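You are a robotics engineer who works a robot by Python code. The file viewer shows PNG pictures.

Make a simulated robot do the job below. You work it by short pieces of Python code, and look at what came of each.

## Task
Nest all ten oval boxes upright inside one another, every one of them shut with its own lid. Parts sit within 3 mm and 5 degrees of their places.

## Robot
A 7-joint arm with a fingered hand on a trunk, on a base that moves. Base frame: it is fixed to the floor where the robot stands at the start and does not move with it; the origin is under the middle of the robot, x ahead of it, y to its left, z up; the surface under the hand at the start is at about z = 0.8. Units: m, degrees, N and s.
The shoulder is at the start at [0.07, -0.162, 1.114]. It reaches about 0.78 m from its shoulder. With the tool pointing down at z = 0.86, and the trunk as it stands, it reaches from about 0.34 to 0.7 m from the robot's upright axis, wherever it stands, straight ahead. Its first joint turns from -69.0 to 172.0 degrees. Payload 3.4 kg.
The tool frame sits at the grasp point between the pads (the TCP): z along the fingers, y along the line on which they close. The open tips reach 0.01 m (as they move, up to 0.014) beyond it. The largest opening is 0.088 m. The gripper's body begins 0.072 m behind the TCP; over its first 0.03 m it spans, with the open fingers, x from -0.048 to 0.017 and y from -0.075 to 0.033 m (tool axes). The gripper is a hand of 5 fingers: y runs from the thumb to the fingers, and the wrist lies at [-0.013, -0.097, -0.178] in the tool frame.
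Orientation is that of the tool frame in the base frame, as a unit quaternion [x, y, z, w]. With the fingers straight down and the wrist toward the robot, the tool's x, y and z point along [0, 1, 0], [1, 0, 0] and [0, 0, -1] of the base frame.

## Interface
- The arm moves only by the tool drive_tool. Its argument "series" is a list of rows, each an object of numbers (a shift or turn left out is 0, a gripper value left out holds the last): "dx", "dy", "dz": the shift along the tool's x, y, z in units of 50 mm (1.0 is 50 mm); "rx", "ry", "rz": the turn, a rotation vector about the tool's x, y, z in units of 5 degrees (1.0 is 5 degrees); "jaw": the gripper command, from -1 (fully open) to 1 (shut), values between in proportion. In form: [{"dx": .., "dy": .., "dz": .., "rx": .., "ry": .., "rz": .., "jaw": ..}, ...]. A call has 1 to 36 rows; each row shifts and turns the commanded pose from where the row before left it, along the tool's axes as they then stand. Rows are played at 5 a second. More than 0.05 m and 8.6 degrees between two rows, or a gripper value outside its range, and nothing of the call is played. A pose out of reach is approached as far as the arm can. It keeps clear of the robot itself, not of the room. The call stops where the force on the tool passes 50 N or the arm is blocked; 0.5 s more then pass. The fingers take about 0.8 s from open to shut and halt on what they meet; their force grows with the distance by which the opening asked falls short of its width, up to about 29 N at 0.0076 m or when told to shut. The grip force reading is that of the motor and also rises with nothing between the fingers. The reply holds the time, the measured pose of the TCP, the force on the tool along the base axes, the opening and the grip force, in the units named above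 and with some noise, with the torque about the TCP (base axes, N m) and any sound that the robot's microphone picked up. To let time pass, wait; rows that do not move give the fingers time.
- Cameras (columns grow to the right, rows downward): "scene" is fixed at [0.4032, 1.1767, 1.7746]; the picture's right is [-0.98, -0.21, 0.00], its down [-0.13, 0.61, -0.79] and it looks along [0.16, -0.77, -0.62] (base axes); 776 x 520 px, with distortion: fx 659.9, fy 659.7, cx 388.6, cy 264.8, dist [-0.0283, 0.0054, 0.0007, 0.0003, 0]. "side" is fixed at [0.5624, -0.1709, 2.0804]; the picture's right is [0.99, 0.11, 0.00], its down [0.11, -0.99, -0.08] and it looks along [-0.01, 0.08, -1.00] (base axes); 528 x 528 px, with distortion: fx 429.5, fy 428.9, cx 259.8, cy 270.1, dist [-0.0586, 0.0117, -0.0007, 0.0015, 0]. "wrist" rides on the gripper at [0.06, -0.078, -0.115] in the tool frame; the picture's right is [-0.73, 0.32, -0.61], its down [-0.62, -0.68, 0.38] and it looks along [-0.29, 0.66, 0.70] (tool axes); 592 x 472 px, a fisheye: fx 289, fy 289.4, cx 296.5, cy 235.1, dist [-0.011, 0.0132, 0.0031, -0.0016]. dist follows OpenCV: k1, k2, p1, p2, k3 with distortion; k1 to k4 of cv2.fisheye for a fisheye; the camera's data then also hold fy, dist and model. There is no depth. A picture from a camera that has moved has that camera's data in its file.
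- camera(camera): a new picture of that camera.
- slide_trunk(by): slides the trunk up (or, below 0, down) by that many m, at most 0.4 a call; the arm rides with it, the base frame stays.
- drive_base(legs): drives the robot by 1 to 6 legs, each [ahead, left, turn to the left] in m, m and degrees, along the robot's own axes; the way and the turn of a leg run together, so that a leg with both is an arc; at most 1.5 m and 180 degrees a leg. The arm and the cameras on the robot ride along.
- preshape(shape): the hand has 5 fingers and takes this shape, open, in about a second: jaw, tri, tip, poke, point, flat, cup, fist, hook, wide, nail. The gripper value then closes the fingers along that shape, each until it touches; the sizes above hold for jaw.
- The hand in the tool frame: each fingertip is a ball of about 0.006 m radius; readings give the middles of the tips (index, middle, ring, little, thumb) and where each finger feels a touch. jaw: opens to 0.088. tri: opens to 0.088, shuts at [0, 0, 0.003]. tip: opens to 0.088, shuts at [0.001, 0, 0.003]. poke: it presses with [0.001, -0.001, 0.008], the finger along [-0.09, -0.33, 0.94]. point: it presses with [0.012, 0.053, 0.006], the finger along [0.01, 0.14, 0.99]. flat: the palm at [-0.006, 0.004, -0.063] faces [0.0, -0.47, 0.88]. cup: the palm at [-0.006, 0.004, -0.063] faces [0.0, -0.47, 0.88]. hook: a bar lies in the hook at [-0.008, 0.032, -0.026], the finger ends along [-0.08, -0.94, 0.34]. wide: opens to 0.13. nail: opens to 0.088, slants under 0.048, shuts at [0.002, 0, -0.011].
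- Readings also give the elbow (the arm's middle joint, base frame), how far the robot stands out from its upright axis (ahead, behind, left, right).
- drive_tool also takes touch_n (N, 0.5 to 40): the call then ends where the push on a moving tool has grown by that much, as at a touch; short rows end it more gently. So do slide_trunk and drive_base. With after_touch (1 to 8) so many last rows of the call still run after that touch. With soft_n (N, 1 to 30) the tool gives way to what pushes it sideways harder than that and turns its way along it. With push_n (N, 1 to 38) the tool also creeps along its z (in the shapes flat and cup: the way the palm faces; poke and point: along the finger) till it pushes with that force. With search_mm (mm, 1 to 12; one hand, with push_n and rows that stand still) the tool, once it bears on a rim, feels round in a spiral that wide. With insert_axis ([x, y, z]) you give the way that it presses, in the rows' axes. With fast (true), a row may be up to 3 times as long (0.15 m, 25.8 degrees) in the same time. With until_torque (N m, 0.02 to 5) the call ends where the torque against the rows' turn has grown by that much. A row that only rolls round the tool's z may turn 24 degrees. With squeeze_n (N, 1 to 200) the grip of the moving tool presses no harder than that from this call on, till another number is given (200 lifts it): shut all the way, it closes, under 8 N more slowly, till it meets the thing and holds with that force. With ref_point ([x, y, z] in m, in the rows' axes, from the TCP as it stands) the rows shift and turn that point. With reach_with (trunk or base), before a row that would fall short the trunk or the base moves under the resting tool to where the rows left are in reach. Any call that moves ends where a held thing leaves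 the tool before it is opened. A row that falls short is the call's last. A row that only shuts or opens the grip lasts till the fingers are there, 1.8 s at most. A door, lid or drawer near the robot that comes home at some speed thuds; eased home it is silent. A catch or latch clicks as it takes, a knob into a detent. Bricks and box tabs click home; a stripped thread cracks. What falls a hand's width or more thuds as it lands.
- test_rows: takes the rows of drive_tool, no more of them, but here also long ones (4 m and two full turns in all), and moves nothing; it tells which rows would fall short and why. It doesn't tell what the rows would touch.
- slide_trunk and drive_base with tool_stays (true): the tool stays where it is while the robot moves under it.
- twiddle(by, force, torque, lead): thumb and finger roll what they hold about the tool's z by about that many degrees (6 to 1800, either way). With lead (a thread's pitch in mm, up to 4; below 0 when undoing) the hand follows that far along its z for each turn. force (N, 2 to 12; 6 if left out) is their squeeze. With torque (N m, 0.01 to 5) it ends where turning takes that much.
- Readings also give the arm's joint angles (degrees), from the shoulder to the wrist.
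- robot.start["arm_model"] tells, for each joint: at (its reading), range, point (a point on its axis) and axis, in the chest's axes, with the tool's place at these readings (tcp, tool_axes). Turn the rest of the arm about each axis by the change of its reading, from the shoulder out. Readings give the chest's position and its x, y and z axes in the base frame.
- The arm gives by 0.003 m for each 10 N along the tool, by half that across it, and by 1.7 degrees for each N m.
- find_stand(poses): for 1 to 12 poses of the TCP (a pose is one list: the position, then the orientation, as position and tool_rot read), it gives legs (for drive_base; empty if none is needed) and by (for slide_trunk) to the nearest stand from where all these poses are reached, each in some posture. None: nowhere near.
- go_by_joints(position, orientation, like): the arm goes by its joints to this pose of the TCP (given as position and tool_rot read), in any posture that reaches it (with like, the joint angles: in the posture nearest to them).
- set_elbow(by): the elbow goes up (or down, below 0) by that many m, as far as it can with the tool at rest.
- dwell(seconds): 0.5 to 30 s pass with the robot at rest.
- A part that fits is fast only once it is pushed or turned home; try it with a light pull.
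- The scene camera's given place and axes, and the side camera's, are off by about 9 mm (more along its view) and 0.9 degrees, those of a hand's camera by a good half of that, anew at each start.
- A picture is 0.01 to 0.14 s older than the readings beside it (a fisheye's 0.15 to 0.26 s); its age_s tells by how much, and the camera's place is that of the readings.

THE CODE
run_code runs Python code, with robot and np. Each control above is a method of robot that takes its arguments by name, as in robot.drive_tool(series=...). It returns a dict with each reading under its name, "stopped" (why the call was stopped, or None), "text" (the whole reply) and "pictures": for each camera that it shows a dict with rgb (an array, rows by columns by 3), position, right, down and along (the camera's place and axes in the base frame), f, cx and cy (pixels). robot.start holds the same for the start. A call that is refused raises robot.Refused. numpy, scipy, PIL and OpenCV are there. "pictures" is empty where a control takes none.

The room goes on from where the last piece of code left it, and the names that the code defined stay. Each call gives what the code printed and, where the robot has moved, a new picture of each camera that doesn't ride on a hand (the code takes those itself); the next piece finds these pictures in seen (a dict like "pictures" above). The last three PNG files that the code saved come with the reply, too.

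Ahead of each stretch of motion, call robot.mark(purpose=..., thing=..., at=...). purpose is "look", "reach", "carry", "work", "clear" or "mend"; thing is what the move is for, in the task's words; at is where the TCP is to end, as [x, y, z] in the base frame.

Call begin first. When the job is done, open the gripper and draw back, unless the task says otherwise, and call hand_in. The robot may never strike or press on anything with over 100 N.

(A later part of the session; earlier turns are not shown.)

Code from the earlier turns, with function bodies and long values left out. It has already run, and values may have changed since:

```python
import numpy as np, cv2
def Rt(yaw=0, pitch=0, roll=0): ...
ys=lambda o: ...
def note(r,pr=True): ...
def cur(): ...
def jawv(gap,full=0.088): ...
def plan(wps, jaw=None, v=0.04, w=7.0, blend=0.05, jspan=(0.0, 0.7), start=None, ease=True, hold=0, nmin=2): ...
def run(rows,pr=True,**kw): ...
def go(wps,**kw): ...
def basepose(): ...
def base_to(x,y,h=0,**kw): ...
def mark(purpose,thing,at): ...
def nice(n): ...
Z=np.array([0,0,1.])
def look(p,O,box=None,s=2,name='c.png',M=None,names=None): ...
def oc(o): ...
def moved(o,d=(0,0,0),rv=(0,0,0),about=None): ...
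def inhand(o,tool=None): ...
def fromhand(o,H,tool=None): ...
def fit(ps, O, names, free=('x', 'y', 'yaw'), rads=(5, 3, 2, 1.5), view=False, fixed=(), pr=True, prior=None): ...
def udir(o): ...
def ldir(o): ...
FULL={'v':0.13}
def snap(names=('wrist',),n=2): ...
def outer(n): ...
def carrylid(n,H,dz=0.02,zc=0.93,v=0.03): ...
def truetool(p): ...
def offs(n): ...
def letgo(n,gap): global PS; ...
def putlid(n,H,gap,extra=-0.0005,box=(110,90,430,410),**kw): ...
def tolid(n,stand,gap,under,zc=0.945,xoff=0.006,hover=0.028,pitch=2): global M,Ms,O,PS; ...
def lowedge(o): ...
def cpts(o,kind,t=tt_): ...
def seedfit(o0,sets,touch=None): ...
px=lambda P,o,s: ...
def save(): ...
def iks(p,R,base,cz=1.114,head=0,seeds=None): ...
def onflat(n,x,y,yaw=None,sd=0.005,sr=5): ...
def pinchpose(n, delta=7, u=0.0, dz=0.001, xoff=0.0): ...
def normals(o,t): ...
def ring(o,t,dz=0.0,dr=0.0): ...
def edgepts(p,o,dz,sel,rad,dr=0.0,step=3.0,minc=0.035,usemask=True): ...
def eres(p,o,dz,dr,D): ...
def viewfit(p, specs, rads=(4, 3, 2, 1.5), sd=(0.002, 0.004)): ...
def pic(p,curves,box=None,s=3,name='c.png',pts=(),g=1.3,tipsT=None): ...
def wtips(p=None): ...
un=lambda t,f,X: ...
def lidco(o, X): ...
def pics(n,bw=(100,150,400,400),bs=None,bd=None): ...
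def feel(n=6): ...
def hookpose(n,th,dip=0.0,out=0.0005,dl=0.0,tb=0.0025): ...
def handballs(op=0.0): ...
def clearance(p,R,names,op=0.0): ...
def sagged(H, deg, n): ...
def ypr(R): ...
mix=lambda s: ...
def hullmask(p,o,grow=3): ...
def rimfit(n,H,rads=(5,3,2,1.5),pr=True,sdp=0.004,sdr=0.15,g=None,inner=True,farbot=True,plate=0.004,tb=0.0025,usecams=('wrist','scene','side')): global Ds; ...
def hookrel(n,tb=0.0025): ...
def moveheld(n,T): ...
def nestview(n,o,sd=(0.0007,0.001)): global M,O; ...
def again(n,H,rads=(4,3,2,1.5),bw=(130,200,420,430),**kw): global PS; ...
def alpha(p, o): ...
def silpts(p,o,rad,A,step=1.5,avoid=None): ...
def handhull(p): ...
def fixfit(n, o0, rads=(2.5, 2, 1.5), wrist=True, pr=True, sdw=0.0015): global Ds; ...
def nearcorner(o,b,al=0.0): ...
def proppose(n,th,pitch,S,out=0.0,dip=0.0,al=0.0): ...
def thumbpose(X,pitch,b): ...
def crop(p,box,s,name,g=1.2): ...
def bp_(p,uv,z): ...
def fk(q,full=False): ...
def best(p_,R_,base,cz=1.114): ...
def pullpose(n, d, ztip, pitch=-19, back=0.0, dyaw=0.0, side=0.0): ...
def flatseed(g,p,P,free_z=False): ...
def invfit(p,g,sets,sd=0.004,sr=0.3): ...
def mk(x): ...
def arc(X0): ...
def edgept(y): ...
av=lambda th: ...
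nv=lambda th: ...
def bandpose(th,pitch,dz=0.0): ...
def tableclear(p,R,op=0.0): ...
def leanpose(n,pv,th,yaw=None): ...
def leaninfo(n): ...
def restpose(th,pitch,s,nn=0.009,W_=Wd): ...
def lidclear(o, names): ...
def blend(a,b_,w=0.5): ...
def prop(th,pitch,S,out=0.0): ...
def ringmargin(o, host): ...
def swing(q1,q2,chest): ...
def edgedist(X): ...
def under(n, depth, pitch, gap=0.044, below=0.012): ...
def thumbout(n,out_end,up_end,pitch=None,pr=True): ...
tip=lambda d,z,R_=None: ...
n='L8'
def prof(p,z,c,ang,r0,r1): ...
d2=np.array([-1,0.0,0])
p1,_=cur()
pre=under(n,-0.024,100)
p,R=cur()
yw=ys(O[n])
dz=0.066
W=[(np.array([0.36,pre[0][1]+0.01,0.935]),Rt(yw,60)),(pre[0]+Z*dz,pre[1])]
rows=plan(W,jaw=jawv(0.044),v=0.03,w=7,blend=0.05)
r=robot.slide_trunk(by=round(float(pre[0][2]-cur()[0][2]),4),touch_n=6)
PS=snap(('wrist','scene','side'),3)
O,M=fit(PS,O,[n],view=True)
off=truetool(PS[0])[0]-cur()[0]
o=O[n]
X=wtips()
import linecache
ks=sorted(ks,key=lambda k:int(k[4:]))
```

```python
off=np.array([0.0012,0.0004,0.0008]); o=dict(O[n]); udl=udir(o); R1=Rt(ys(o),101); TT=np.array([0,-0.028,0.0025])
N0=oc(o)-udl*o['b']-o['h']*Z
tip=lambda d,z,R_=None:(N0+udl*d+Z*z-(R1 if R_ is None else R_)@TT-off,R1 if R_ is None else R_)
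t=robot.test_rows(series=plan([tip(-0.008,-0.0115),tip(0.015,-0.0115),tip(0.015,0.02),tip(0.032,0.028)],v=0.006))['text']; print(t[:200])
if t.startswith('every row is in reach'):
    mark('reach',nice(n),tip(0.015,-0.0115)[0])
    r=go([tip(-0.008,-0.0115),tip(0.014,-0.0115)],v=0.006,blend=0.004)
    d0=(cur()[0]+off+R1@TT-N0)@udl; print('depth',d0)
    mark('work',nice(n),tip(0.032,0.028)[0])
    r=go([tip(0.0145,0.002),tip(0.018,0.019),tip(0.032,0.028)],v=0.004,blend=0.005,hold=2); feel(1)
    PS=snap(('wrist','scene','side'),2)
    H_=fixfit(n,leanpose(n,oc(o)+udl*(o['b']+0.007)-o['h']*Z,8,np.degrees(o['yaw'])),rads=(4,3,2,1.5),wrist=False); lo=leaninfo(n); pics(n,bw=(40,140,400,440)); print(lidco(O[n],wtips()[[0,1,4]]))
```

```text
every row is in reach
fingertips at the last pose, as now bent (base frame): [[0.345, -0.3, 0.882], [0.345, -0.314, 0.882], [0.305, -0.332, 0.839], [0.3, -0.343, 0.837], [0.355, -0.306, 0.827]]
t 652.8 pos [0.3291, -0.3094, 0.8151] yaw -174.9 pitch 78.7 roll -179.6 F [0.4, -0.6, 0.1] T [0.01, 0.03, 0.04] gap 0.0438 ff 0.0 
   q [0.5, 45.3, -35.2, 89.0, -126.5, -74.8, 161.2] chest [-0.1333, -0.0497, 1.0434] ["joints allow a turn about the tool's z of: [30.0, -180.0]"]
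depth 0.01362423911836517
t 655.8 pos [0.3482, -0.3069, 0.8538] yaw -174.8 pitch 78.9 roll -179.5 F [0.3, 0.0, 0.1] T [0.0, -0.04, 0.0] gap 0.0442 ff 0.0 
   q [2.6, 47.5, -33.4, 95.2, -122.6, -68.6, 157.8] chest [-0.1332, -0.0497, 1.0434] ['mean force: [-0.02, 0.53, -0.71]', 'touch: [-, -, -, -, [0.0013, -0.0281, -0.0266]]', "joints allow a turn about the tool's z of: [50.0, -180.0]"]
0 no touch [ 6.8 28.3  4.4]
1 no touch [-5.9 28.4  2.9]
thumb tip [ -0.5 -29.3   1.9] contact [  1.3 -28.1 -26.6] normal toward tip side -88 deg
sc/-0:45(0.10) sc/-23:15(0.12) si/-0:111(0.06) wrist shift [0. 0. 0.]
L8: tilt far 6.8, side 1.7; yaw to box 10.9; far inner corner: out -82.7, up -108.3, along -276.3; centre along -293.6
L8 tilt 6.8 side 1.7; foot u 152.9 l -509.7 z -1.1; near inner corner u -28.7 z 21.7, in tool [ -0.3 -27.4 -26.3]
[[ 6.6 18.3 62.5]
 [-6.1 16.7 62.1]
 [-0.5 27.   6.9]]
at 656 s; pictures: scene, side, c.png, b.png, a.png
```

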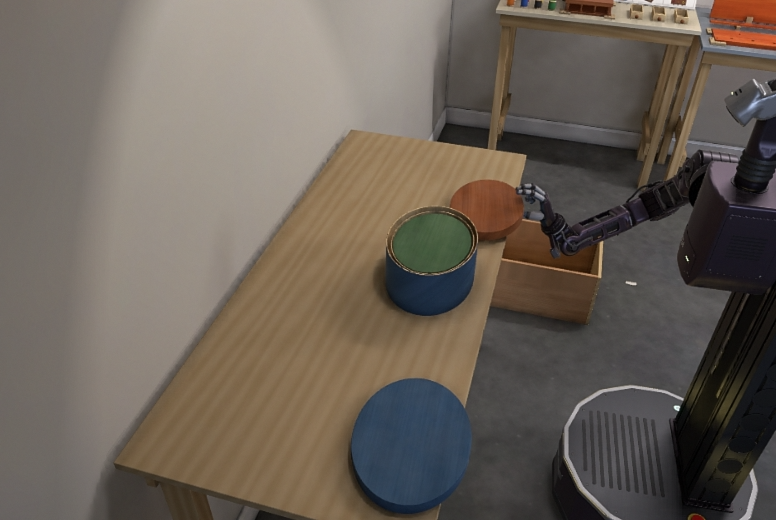

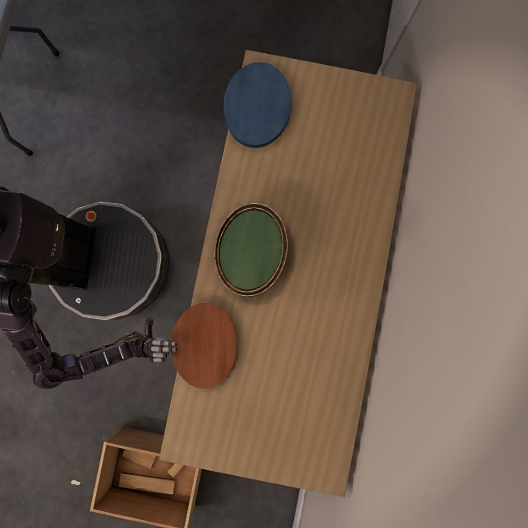

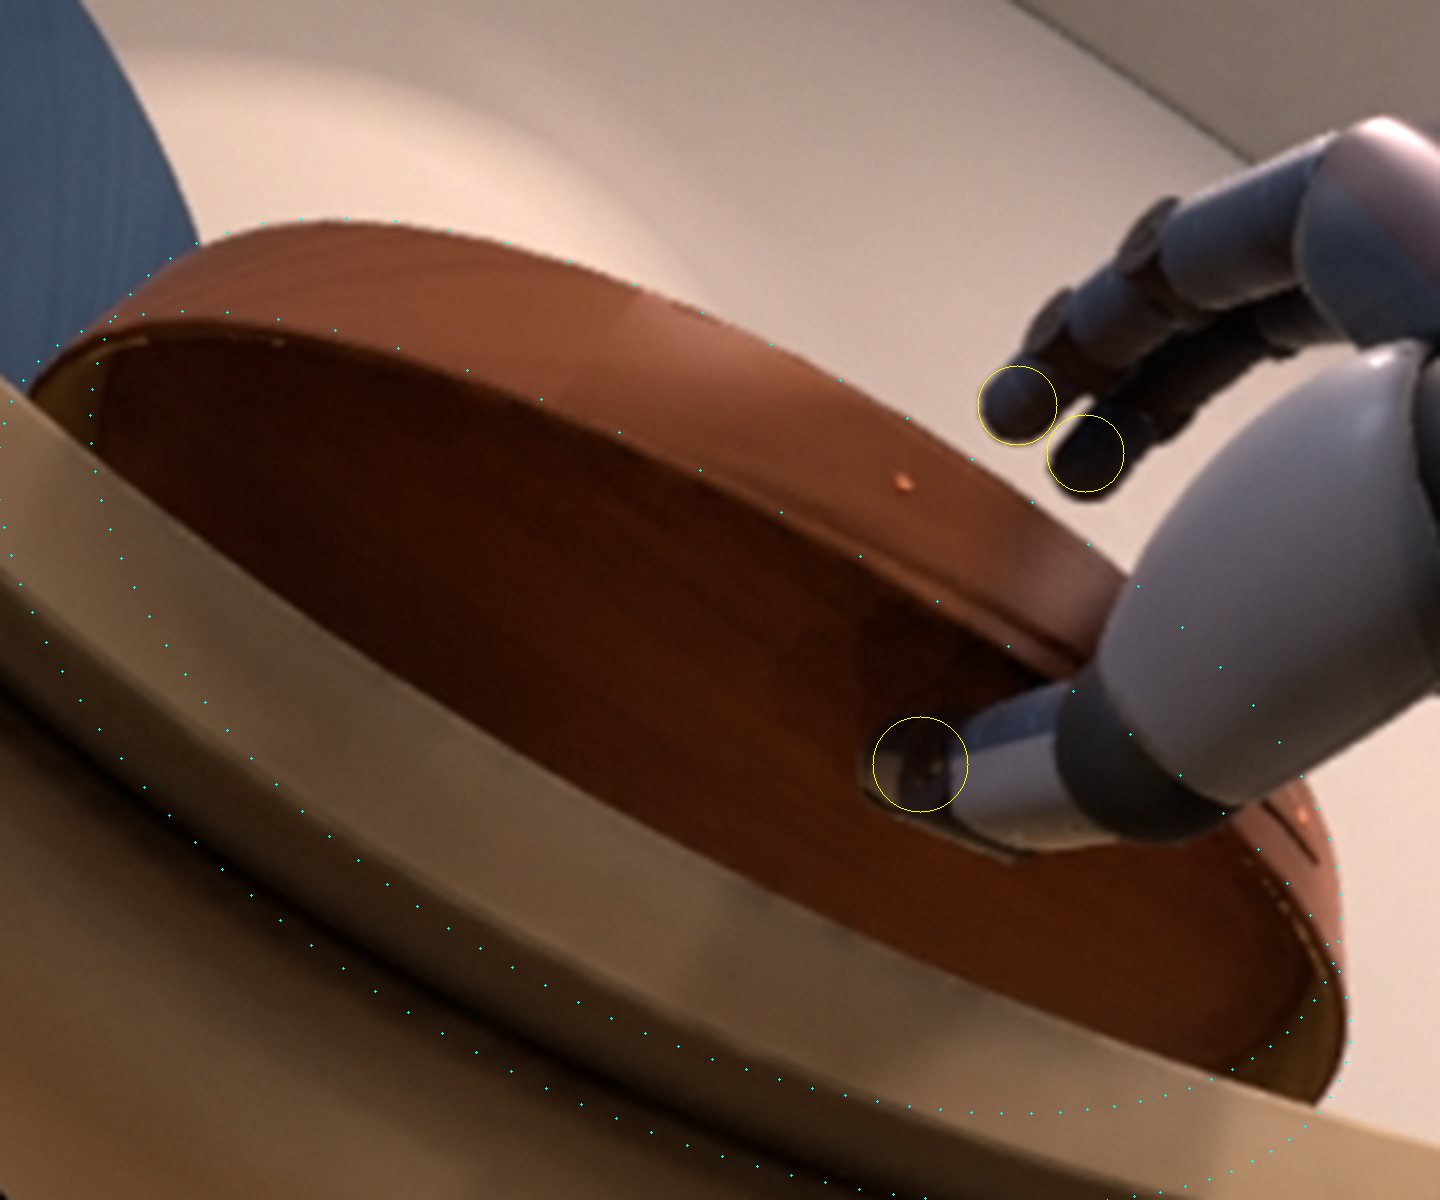

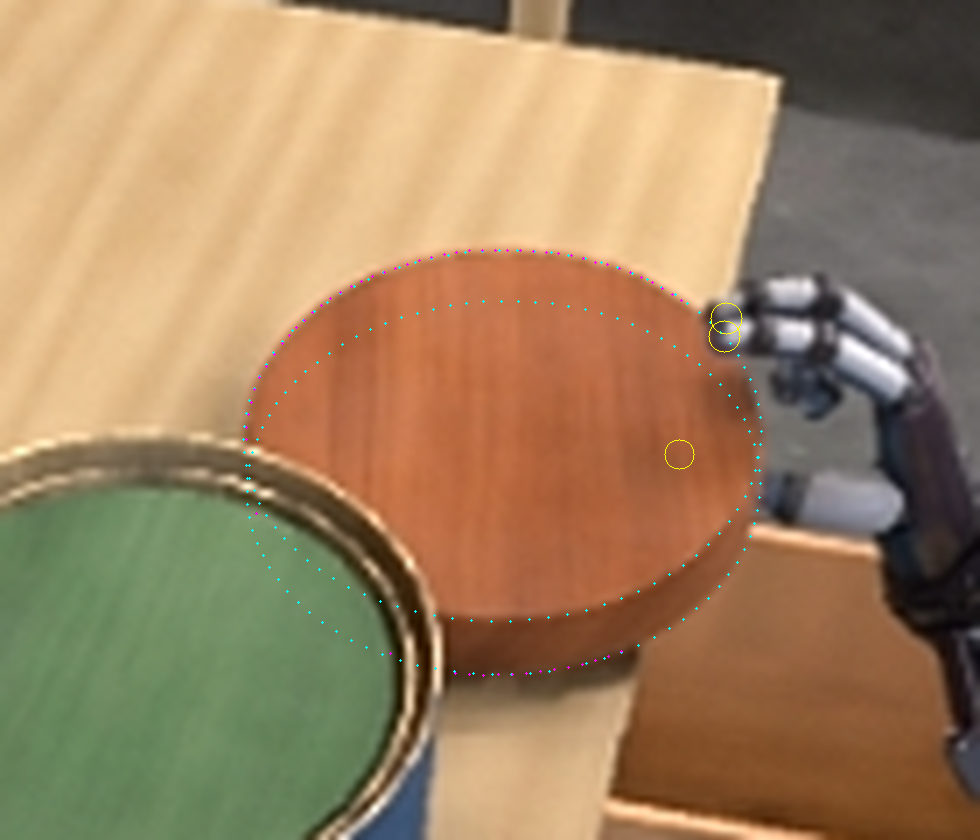

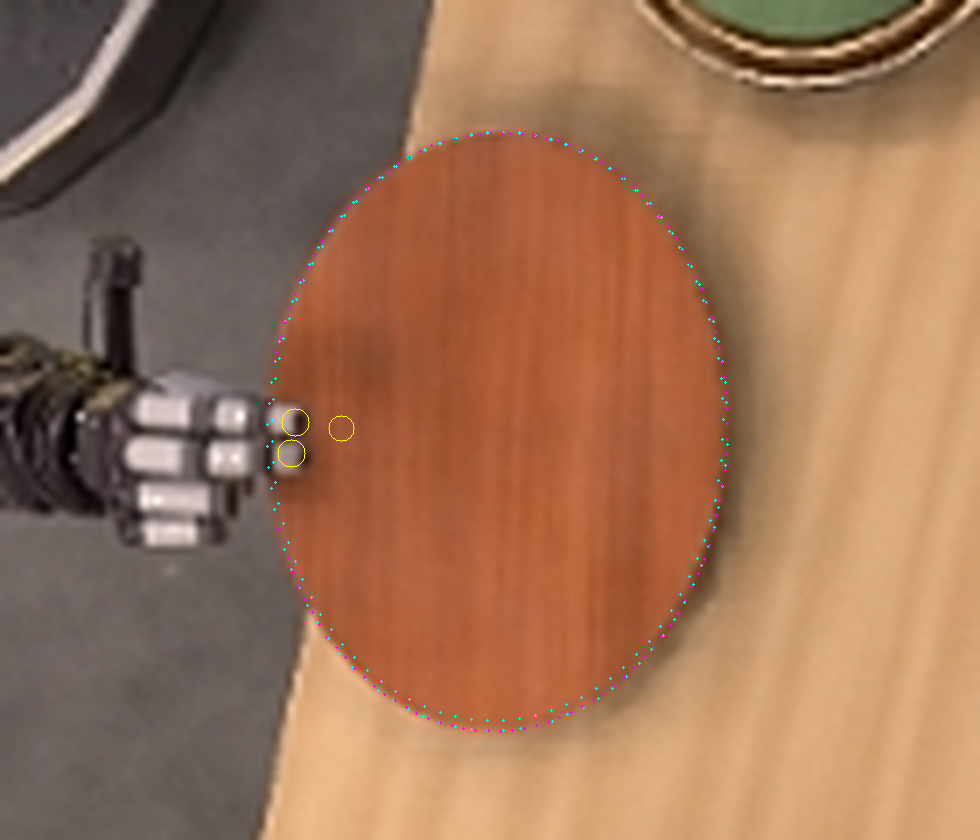

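```python
p,R=cur(); p1=p+udl*0.007
mark('carry',nice(n),[0.47,-0.01,0.98])
r=go([(p1,R1)],jaw=jawv(0.010),jspan=(0,1),nmin=6,v=0.003)
r=go([(p1,R1)],jaw=1,jspan=(0,0.01),squeeze_n=12,hold=2); feel(1); print(r.get('touch'))
r=go([(p1+udl*0.004+Z*0.03,R1),(p1+udl*0.025+Z*0.085,Rt(ys(o)-3,98))],v=[0.007,0.012],w=2,blend=0.02,hold=2); feel(1); print(r.get('touch'))
PS=snap(('wrist','scene','side'),2); tp,tR=truetool(PS[0])
g=leanpose(n,np.zeros(3),19,np.degrees(o['yaw'])-3); g=moved(g,d=tp+tR@np.array([0,-0.012,-0.026])-nearcorner(g,o))
H_=fixfit(n,g,rads=(6,5,4,3,2,1.5),wrist=False); lo=leaninfo(n); pics(n,bw=(20,140,400,460)); print(lidco(O[n],wtips()[[0,1,4]]))
```

```text
t 662.2 pos [0.3552, -0.3055, 0.8537] yaw -174.8 pitch 79.2 roll -179.7 F [0.3, 0.8, -0.8] T [0.01, -0.06, -0.02] gap 0.0173 ff 2.7 
   q [3.7, 47.0, -33.6, 94.6, -122.4, -67.6, 157.9] chest [-0.1331, -0.0497, 1.0434] ['touch: [-, -, -, -, [0.0016, -0.0063, 0.0032]]', "joints allow a turn about the tool's z of: [50.0, -180.0]"]
t 663.8 pos [0.3542, -0.3074, 0.8532] yaw -174.1 pitch 79.5 roll -179.7 F [0.3, 0.1, -0.4] T [0.0, 0.04, -0.01] gap 0.009 ff 11.7 
   q [3.8, 47.4, -33.7, 94.5, -122.5, -67.6, 158.5] chest [-0.1332, -0.0497, 1.0434] ['mean force: [-0.25, 0.17, 0.0]', 'touch: [[0.0064, 0.0049, 0.0006], [-0.0072, 0.0041, 0.0], -, -, [0.0004, -0.0001, 0.0019]]', "joints allow a turn about the tool's z of: [50.0, -180.0]"]
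index tip [7.1 8.5 1.5] contact [6.4 4.9 0.6] normal toward tip side -14 deg
middle tip [-6.4  7.6  1.7] contact [-7.2  4.1  0. ] normal toward tip side -26 deg
thumb tip [ 2.  -4.5  0.3] contact [ 0.4 -0.1  1.9] normal toward tip side 20 deg
[[0.0064, 0.0049, 0.0006], [-0.0072, 0.0041, 0.0], None, None, [0.0004, -0.0001, 0.0019]]
t 666.7 pos [0.3797, -0.3027, 0.9389] yaw -175.6 pitch 81.4 roll 178.3 F [-0.9, -0.3, -0.9] T [0.03, 0.09, 0.02] gap 0.0075 ff 12.0 
   q [6.2, 49.3, -25.2, 109.0, -108.8, -51.8, 143.9] chest [-0.133, -0.0497, 1.0438] ['mean force: [0.07, 0.05, -0.82]', 'touch: [[0.0068, 0.0042, 0.0004], [-0.0069, 0.0044, 0.0006], -, -, [0.0015, -0.0009, 0.0017]]', "joints allow a turn about the tool's z of: [130.0, -200.0]"]
index tip [7.1 8.4 3.1] contact [6.8 4.2 0.4] normal toward tip side -33 deg
middle tip [-6.4  7.6  1.7] contact [-6.9  4.4  0.6] normal toward tip side -19 deg
thumb tip [ 0.  -4.   0.5] contact [ 1.5 -0.9  1.7] normal toward tip side 21 deg
[[0.0068, 0.0042, 0.0004], [-0.0069, 0.0044, 0.0006], None, None, [0.0015, -0.0009, 0.0017]]
sc/-0:51(0.15) sc/-23:42(0.12) si/-0:82(0.09) si/-23:41(0.14) wrist shift [0. 0. 0.]
L8: tilt far 18.3, side 1.4; yaw to box 6.6; far inner corner: out -62.2, up -40.0, along -281.1; centre along -291.4
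L8 tilt 18.3 side 1.4; foot u 175.8 l -528.5 z 66.7; near inner corner u -2.1 z 125.9, in tool [  2.5  -9.5 -27.7]
[[ 5.2 21.  29.9]
 [-8.3 19.9 28.7]
 [-2.  20.5 17.7]]
at 667 s; pictures: scene, side, c.png, b.png, a.png
```

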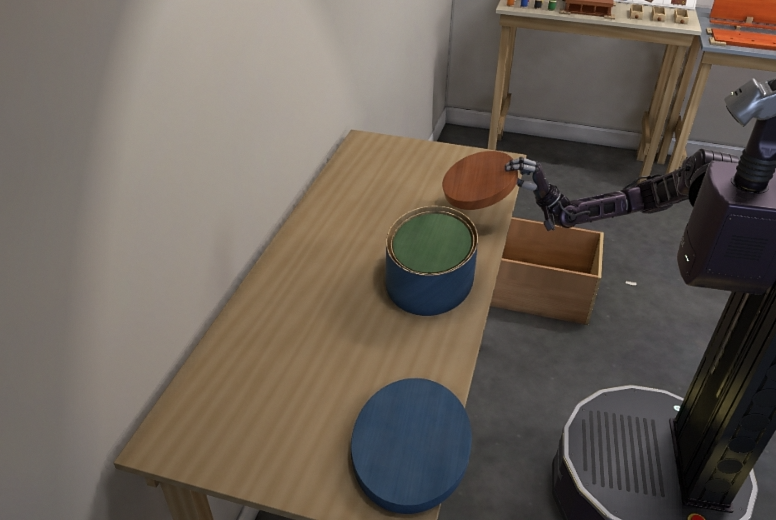

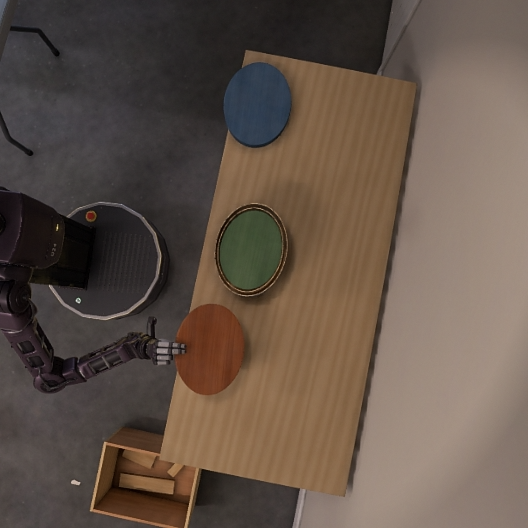

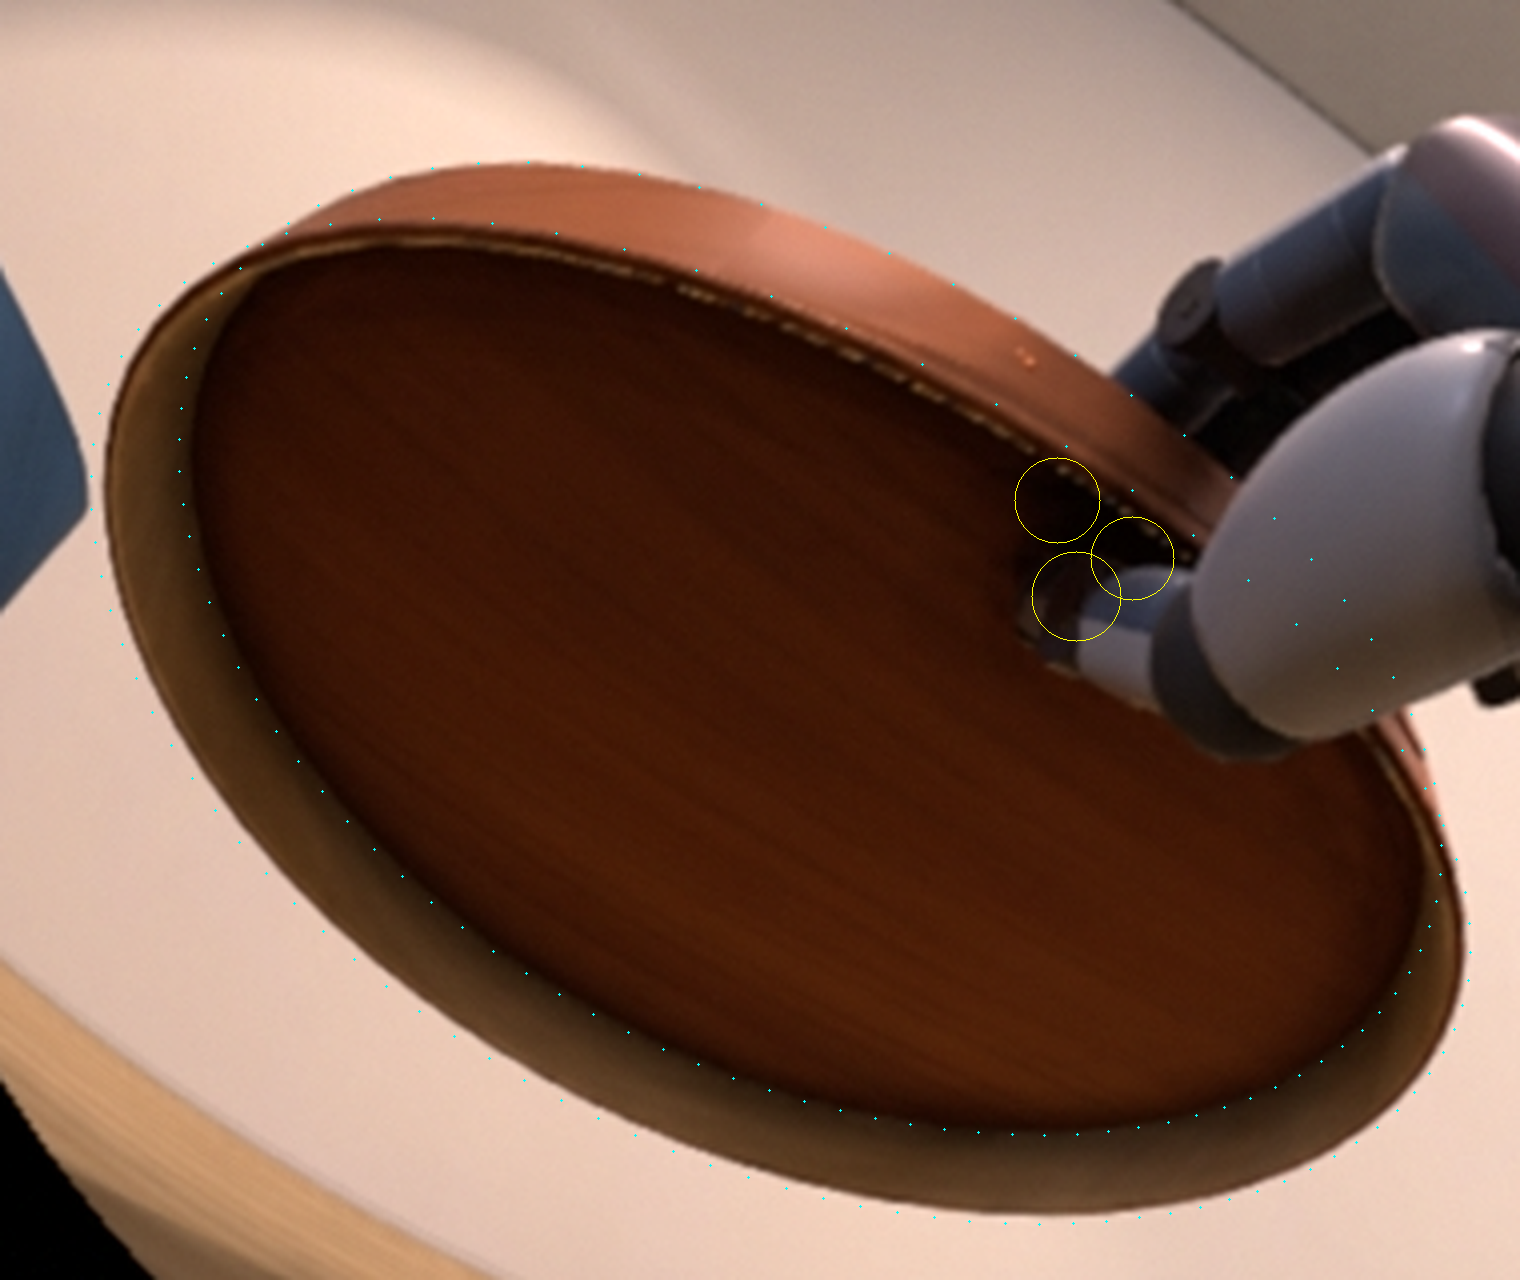

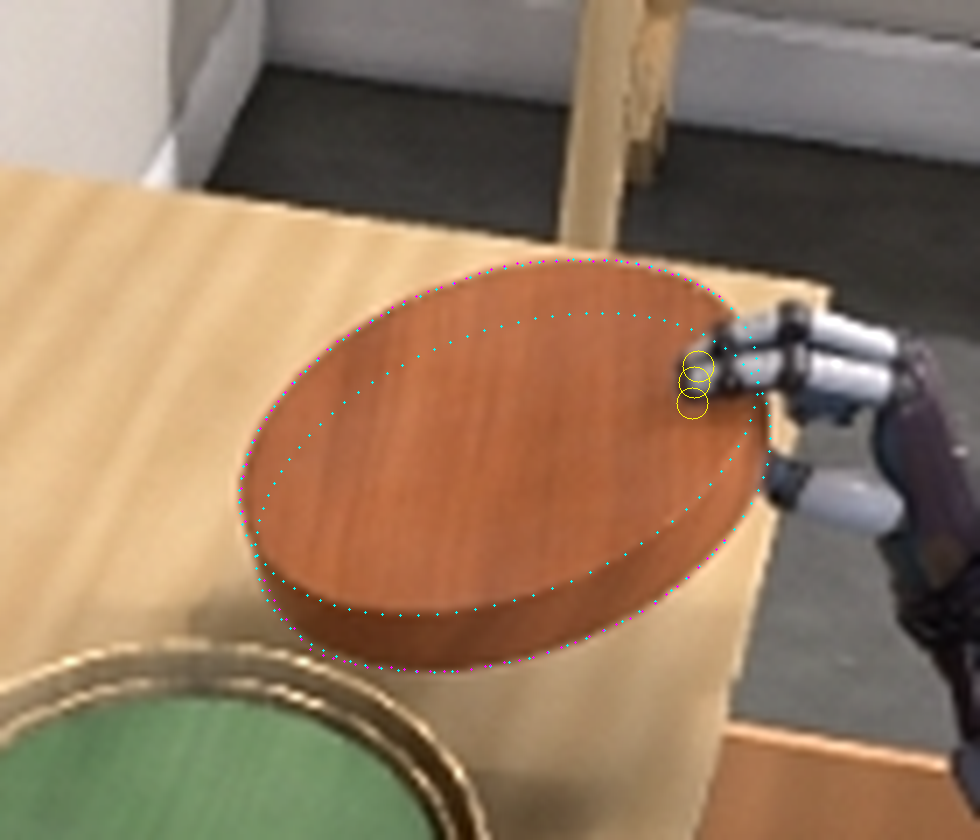

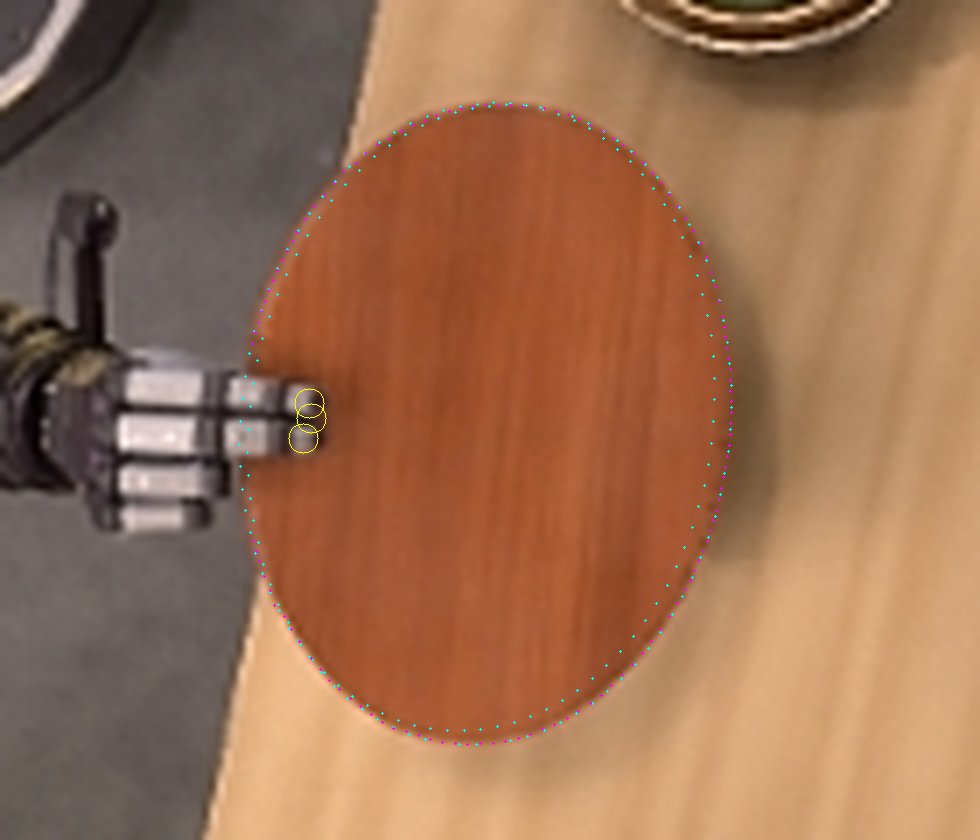

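```python
HL=inhand(O[n],truetool(PS[0])); b=O['B8']; ud=udir(b); nest=['B8']+outer(n); p,R=cur()
for th in (16,18,20,22):
    T_=hookpose(n,th,dip=-0.001,out=0); pT,RT=moveheld(n,T_); print(th,np.round(pT,4),ypr(RT),clearance(pT,RT,nest),lidclear(T_,nest[:3]))
T_=hookpose(n,20,dip=-0.001,out=0); pT,RT=moveheld(n,T_)
pa=np.array([pT[0]-0.003,p[1],pT[2]+0.040])
t=robot.test_rows(series=plan([(pa,RT),(pa-Z*0.040,RT),(pa-Z*0.075-ud*0.02,Rt(-5,43))]))['text']; print(t[:300])
if t.startswith('every row is in reach'):
    mark('carry',nice(n),pT)
    r=go([(pa,RT)],v=0.018,w=2.5); feel(1)
    bp,_=basepose(); p,R=cur(); base_to(bp[0]+pT[0]-0.003-p[0],bp[1]+pT[1]-p[1]); feel(1)
    r=go([(pT-ud*0.003+Z*0.017,RT)],v=0.008,w=2,hold=2)
    PS=snap(('wrist','scene','side'),3)
    g=fromhand(O[n],HL,truetool(PS[0])); O[n]=g; hookrel(n)
    H_=fixfit(n,g,rads=(3,2,1.5,1.2),wrist=False); o3=dict(O[n]); H_=fixfit(n,o3,rads=(2,1.5,1.2),wrist=True); o2=dict(O[n]); pics(n,bw=(20,140,400,460))
```

```text
16 [ 0.4618 -0.0095  0.9737] tool z: heading -4, dip -11; x-axis rise -0 (0.0176, 'B9', [0.0, -0.024, -0.053]) {'B8': np.float64(1.0), 'B9': np.float64(4.1)}
18 [ 0.4642 -0.0097  0.979 ] tool z: heading -4, dip -9; x-axis rise -0 (0.0235, 'B9', [0.0, -0.024, -0.053]) {'B8': np.float64(1.0), 'B9': np.float64(3.8)}
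20 [ 0.4668 -0.0099  0.9842] tool z: heading -4, dip -7; x-axis rise -0 (0.028, 'B9', [-0.006, -0.041, -0.086]) {'B8': np.float64(1.0), 'B9': np.float64(3.6)}
22 [ 0.4695 -0.0101  0.9894] tool z: heading -4, dip -5; x-axis rise -0 (0.0307, 'B9', [-0.008, -0.046, -0.091]) {'B8': np.float64(0.9), 'B9': np.float64(3.4)}
every row is in reach
fingertips at the last pose, as now bent (base frame): [[0.452, -0.296, 0.952], [0.45, -0.31, 0.953], [0.401, -0.32, 0.987], [0.397, -0.329, 0.989], [0.44, -0.301, 0.946]]
t 669.2 pos [0.4647, -0.3027, 1.0231] yaw 174.6 pitch 83.3 roll -178.6 F [0.0, -0.3, -1.1] T [0.0, 0.07, -0.03] gap 0.0071 ff 11.7 
   q [25.5, 39.7, -21.7, 104.1, -91.3, -34.7, 121.6] chest [-0.1325, -0.0489, 1.0428] ['touch: [[0.0071, 0.0042, 0.0015], [-0.0064, 0.0035, -0.0001], -, -, [0.0006, -0.001, 0.0032]]', "joints allow a turn about the tool's z of: [130.0, -230.0]"]
index tip [7.1 8.4 3.1] contact [7.1 4.2 1.5] normal toward tip side -21 deg
middle tip [-6.6  6.4  1.9] contact [-6.4  3.5 -0.1] normal toward tip side -35 deg
thumb tip [ 0.7 -5.2  1.6] contact [ 0.6 -1.   3.2] normal toward tip side 21 deg
t 671.0 pos [0.4629, -0.0081, 1.0241] yaw 173.7 pitch 83.3 roll -177.5 F [0.8, 0.6, -0.4] T [0.02, 0.05, -0.07] gap 0.0071 ff 12.0 
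   q [25.2, 39.9, -21.6, 104.2, -91.4, -34.9, 121.9] chest [-0.133, 0.2462, 1.0426] ['touch: [[0.0069, 0.004, 0.0009], [-0.0065, 0.0037, -0.0003], -, -, [0.0008, -0.0013, 0.0028]]']
index tip [7.1 8.4 3.1] contact [6.9 4.  0.9] normal toward tip side -27 deg
middle tip [-6.6  6.4  1.9] contact [-6.5  3.7 -0.3] normal toward tip side -39 deg
thumb tip [ 2.4 -5.2  1.3] contact [ 0.8 -1.3  2.8] normal toward tip side 21 deg
t 672.7 pos [0.4648, -0.0123, 0.9998] yaw 175.1 pitch 83.2 roll -179.0 F [-0.3, -0.4, -1.1] T [0.0, 0.05, 0.02] gap 0.0071 ff 11.8 
   q [24.0, 40.1, -23.5, 101.5, -96.9, -37.7, 127.8] chest [-0.1339, 0.2439, 1.0431] ['mean force: [-0.2, 0.13, -0.68]', 'touch: [[0.0075, 0.005, 0.0014], [-0.0064, 0.0045, 0.0003], -, -, [0.0011, -0.0006, 0.0028]]', "joints allow a turn about the tool's z of: [140.0, -230.0]"]
L8: tilt far 20.2, side -0.3; yaw to box -0.2; far inner corner: out -3.6, up 16.0, along -2.3; centre along -2.1
sc/-0:60(0.07) sc/-23:48(0.04) si/-0:83(0.15) si/-23:44(0.26) wrist shift [0. 0. 0.]
L8: tilt far 19.4, side -1.8; yaw to box 0.3; far inner corner: out -2.3, up 18.4, along -0.8; centre along -1.8
sc/-0:59(0.15) sc/-23:47(0.09) si/-0:83(0.18) si/-23:44(0.26) wr/0:52(0.23) wr/-23:71(0.15) wr/-4:100(0.25) wrist shift [1.7 0.2 2.2]
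L8: tilt far 18.3, side -1.9; yaw to box -0.3; far inner corner: out -1.9, up 19.9, along -2.0; centre along -2.0
at 673 s; pictures: scene, side, c.png, b.png, a.png
```

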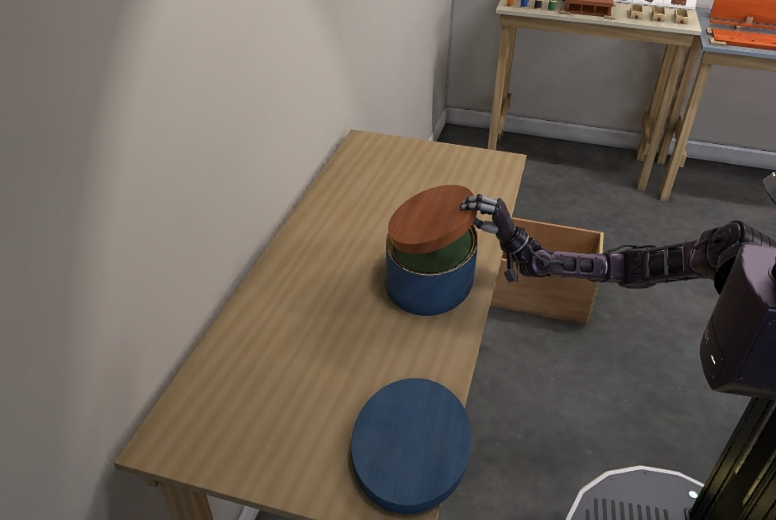

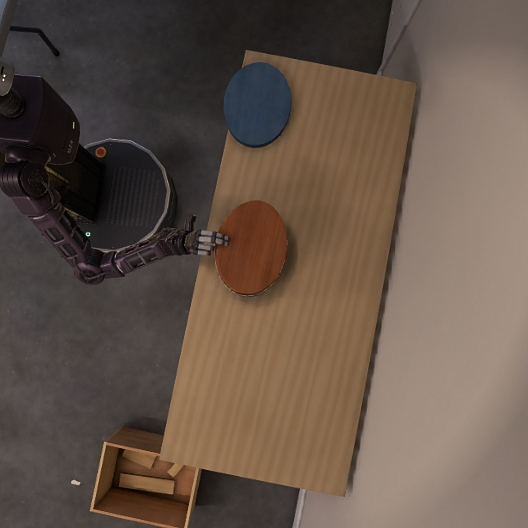

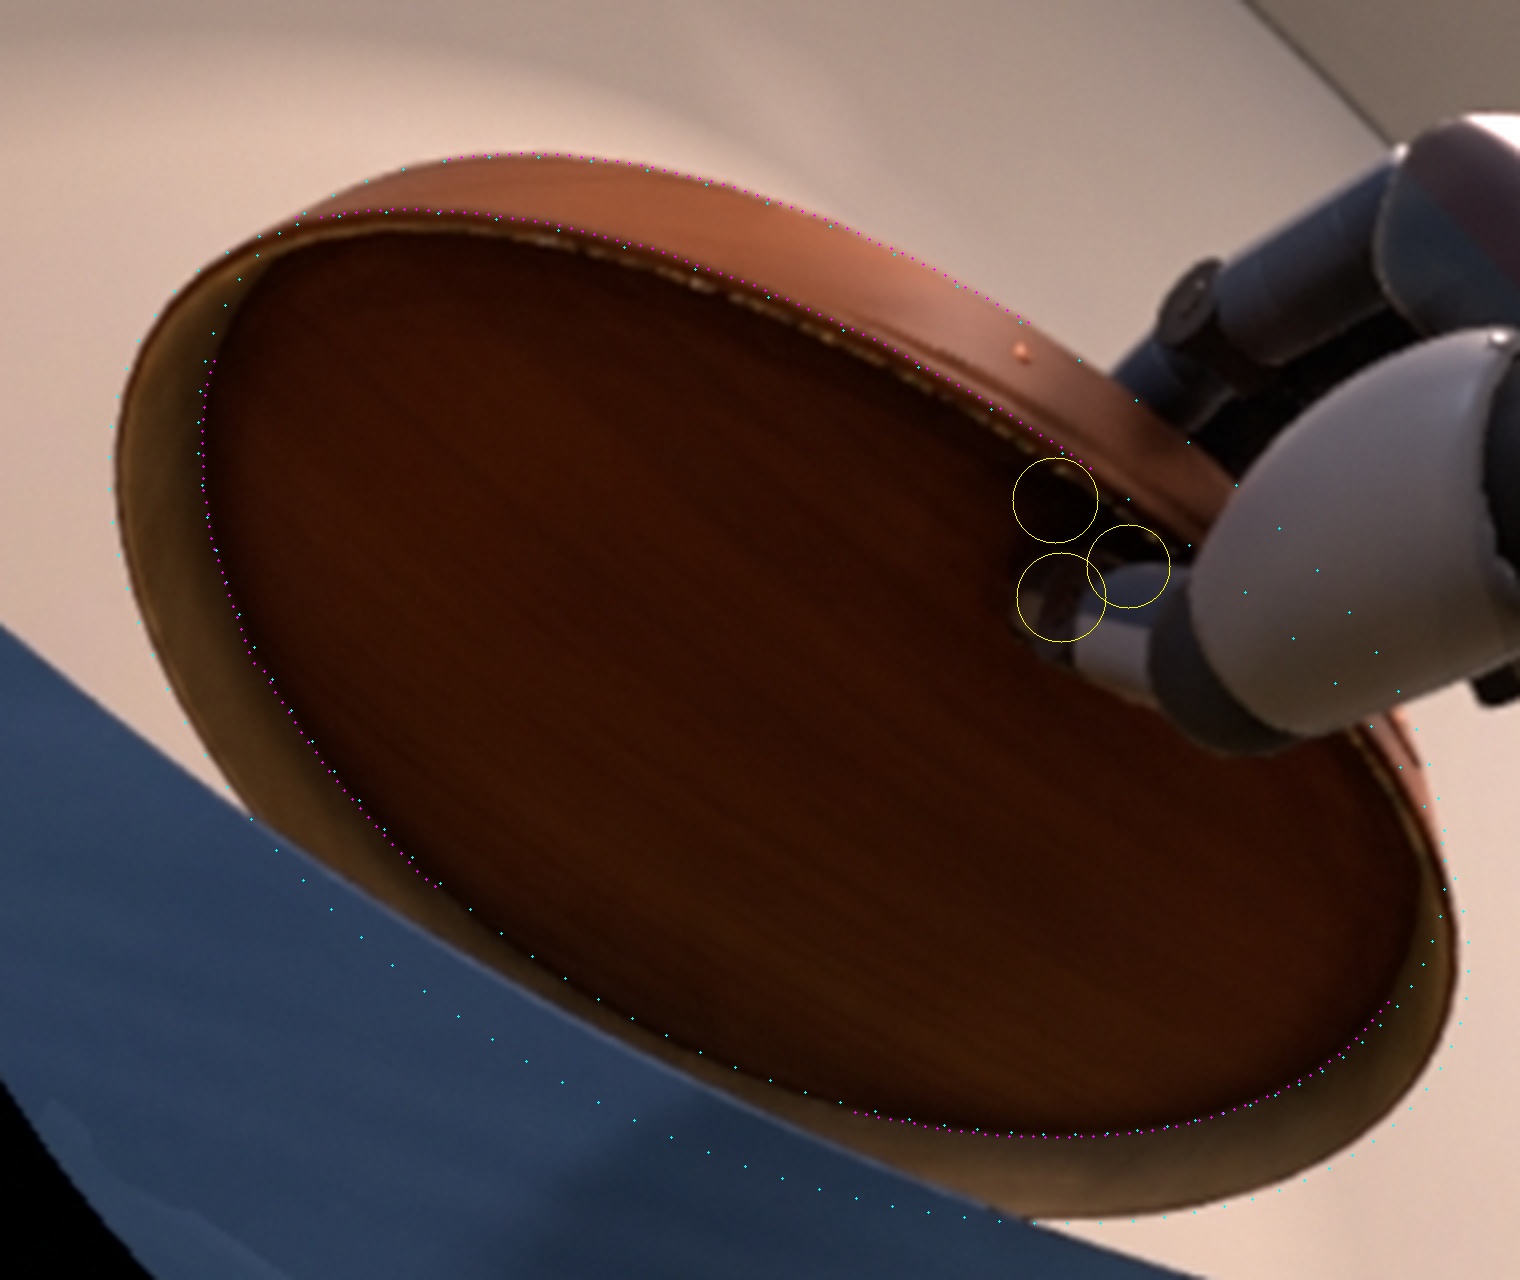

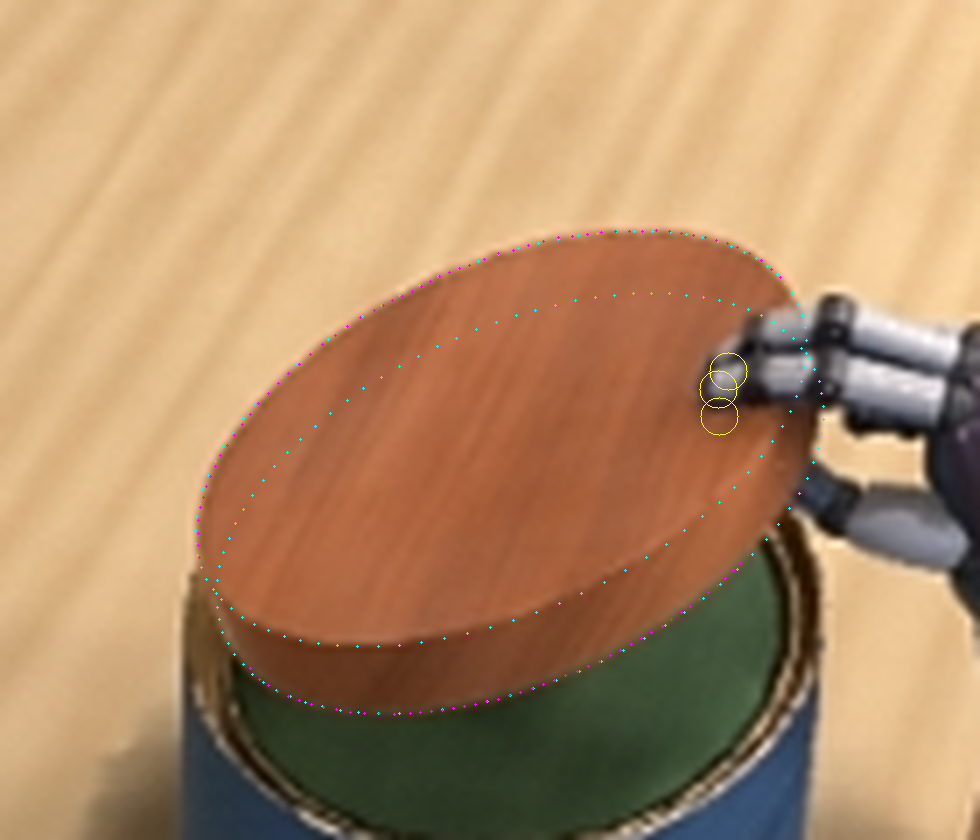

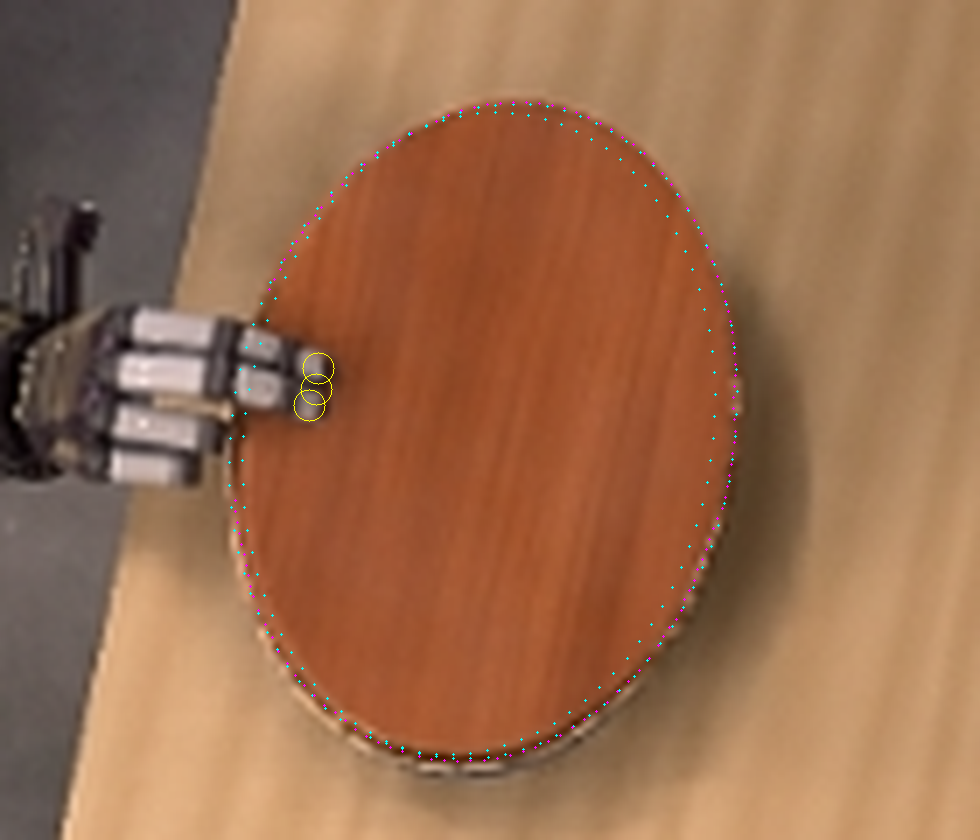

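```python
O[n]=blend(o2,o3,0.5); HL=inhand(O[n],truetool(PS[0]))
T_=hookpose(n,19,dip=0.0,out=0.0007); pT,RT=moveheld(n,T_); print(ypr(RT),clearance(pT,RT,nest),lidclear(T_,nest[:3]))
mark('carry',nice(n),pT)
r=go([(pT+[0,0,0.008],RT),(pT,RT)],v=[0.004,0.003],w=1.5,blend=0.003,hold=3,touch_n=3); feel(1)
PS=snap(('wrist','scene','side'),3)
g=fromhand(O[n],HL,truetool(PS[0])); O[n]=g; hookrel(n); H_=fixfit(n,g,rads=(2,1.5,1.2),wrist=False); pics(n,bw=(20,140,400,460)); print(lidclear(O[n],nest))
tp,tR=truetool(PS[0]); off=tp-cur()[0]; S0=tR.T@(nearcorner(O[n],b)-tp); print('off',off,'S0',S0)
```

```text
tool z: heading -3, dip -7; x-axis rise -2 (0.0261, 'B9', [-0.006, -0.041, -0.086]) {'B8': np.float64(1.2), 'B9': np.float64(2.9)}
t 674.9 pos [0.4666, -0.0089, 0.9825] yaw 160.2 pitch 82.8 roll -163.5 F [0.7, 0.1, -0.2] T [-0.01, 0.08, 0.03] gap 0.0071 ff 12.3 
   q [24.1, 40.7, -26.4, 98.3, -102.2, -40.0, 132.6] chest [-0.1339, 0.2439, 1.0431] ['mean force: [-0.3, -0.3, -0.67]', 'touch: [[0.0069, 0.0039, 0.0007], [-0.007, 0.0037, -0.0002], -, -, [0.0008, -0.0011, 0.0029]]', "joints allow a turn about the tool's z of: [140.0, -220.0]"]
index tip [7.1 8.4 3.1] contact [6.9 3.9 0.7] normal toward tip side -28 deg
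middle tip [-6.6  6.4  1.9] contact [-7.   3.7 -0.2] normal toward tip side -38 deg
thumb tip [ 1.3 -5.   1.1] contact [ 0.8 -1.1  2.9] normal toward tip side 25 deg
L8: tilt far 18.7, side 0.1; yaw to box 0.1; far inner corner: out 0.4, up 0.6, along 0.0; centre along -0.1
sc/-0:63(0.14) sc/-23:52(0.11) si/-0:81(0.12) si/-23:42(0.33) wrist shift [0. 0. 0.]
L8: tilt far 18.1, side 0.4; yaw to box -2.3; far inner corner: out 0.4, up 1.1, along -5.1; centre along -1.3
{'B8': np.float64(1.3), 'B9': np.float64(3.1)}
off [ 0.00054334 -0.00064352 -0.00140188] S0 [ 0.00494021 -0.01089631 -0.03017899]
at 675 s; pictures: scene, side, c.png, b.png, a.png
```

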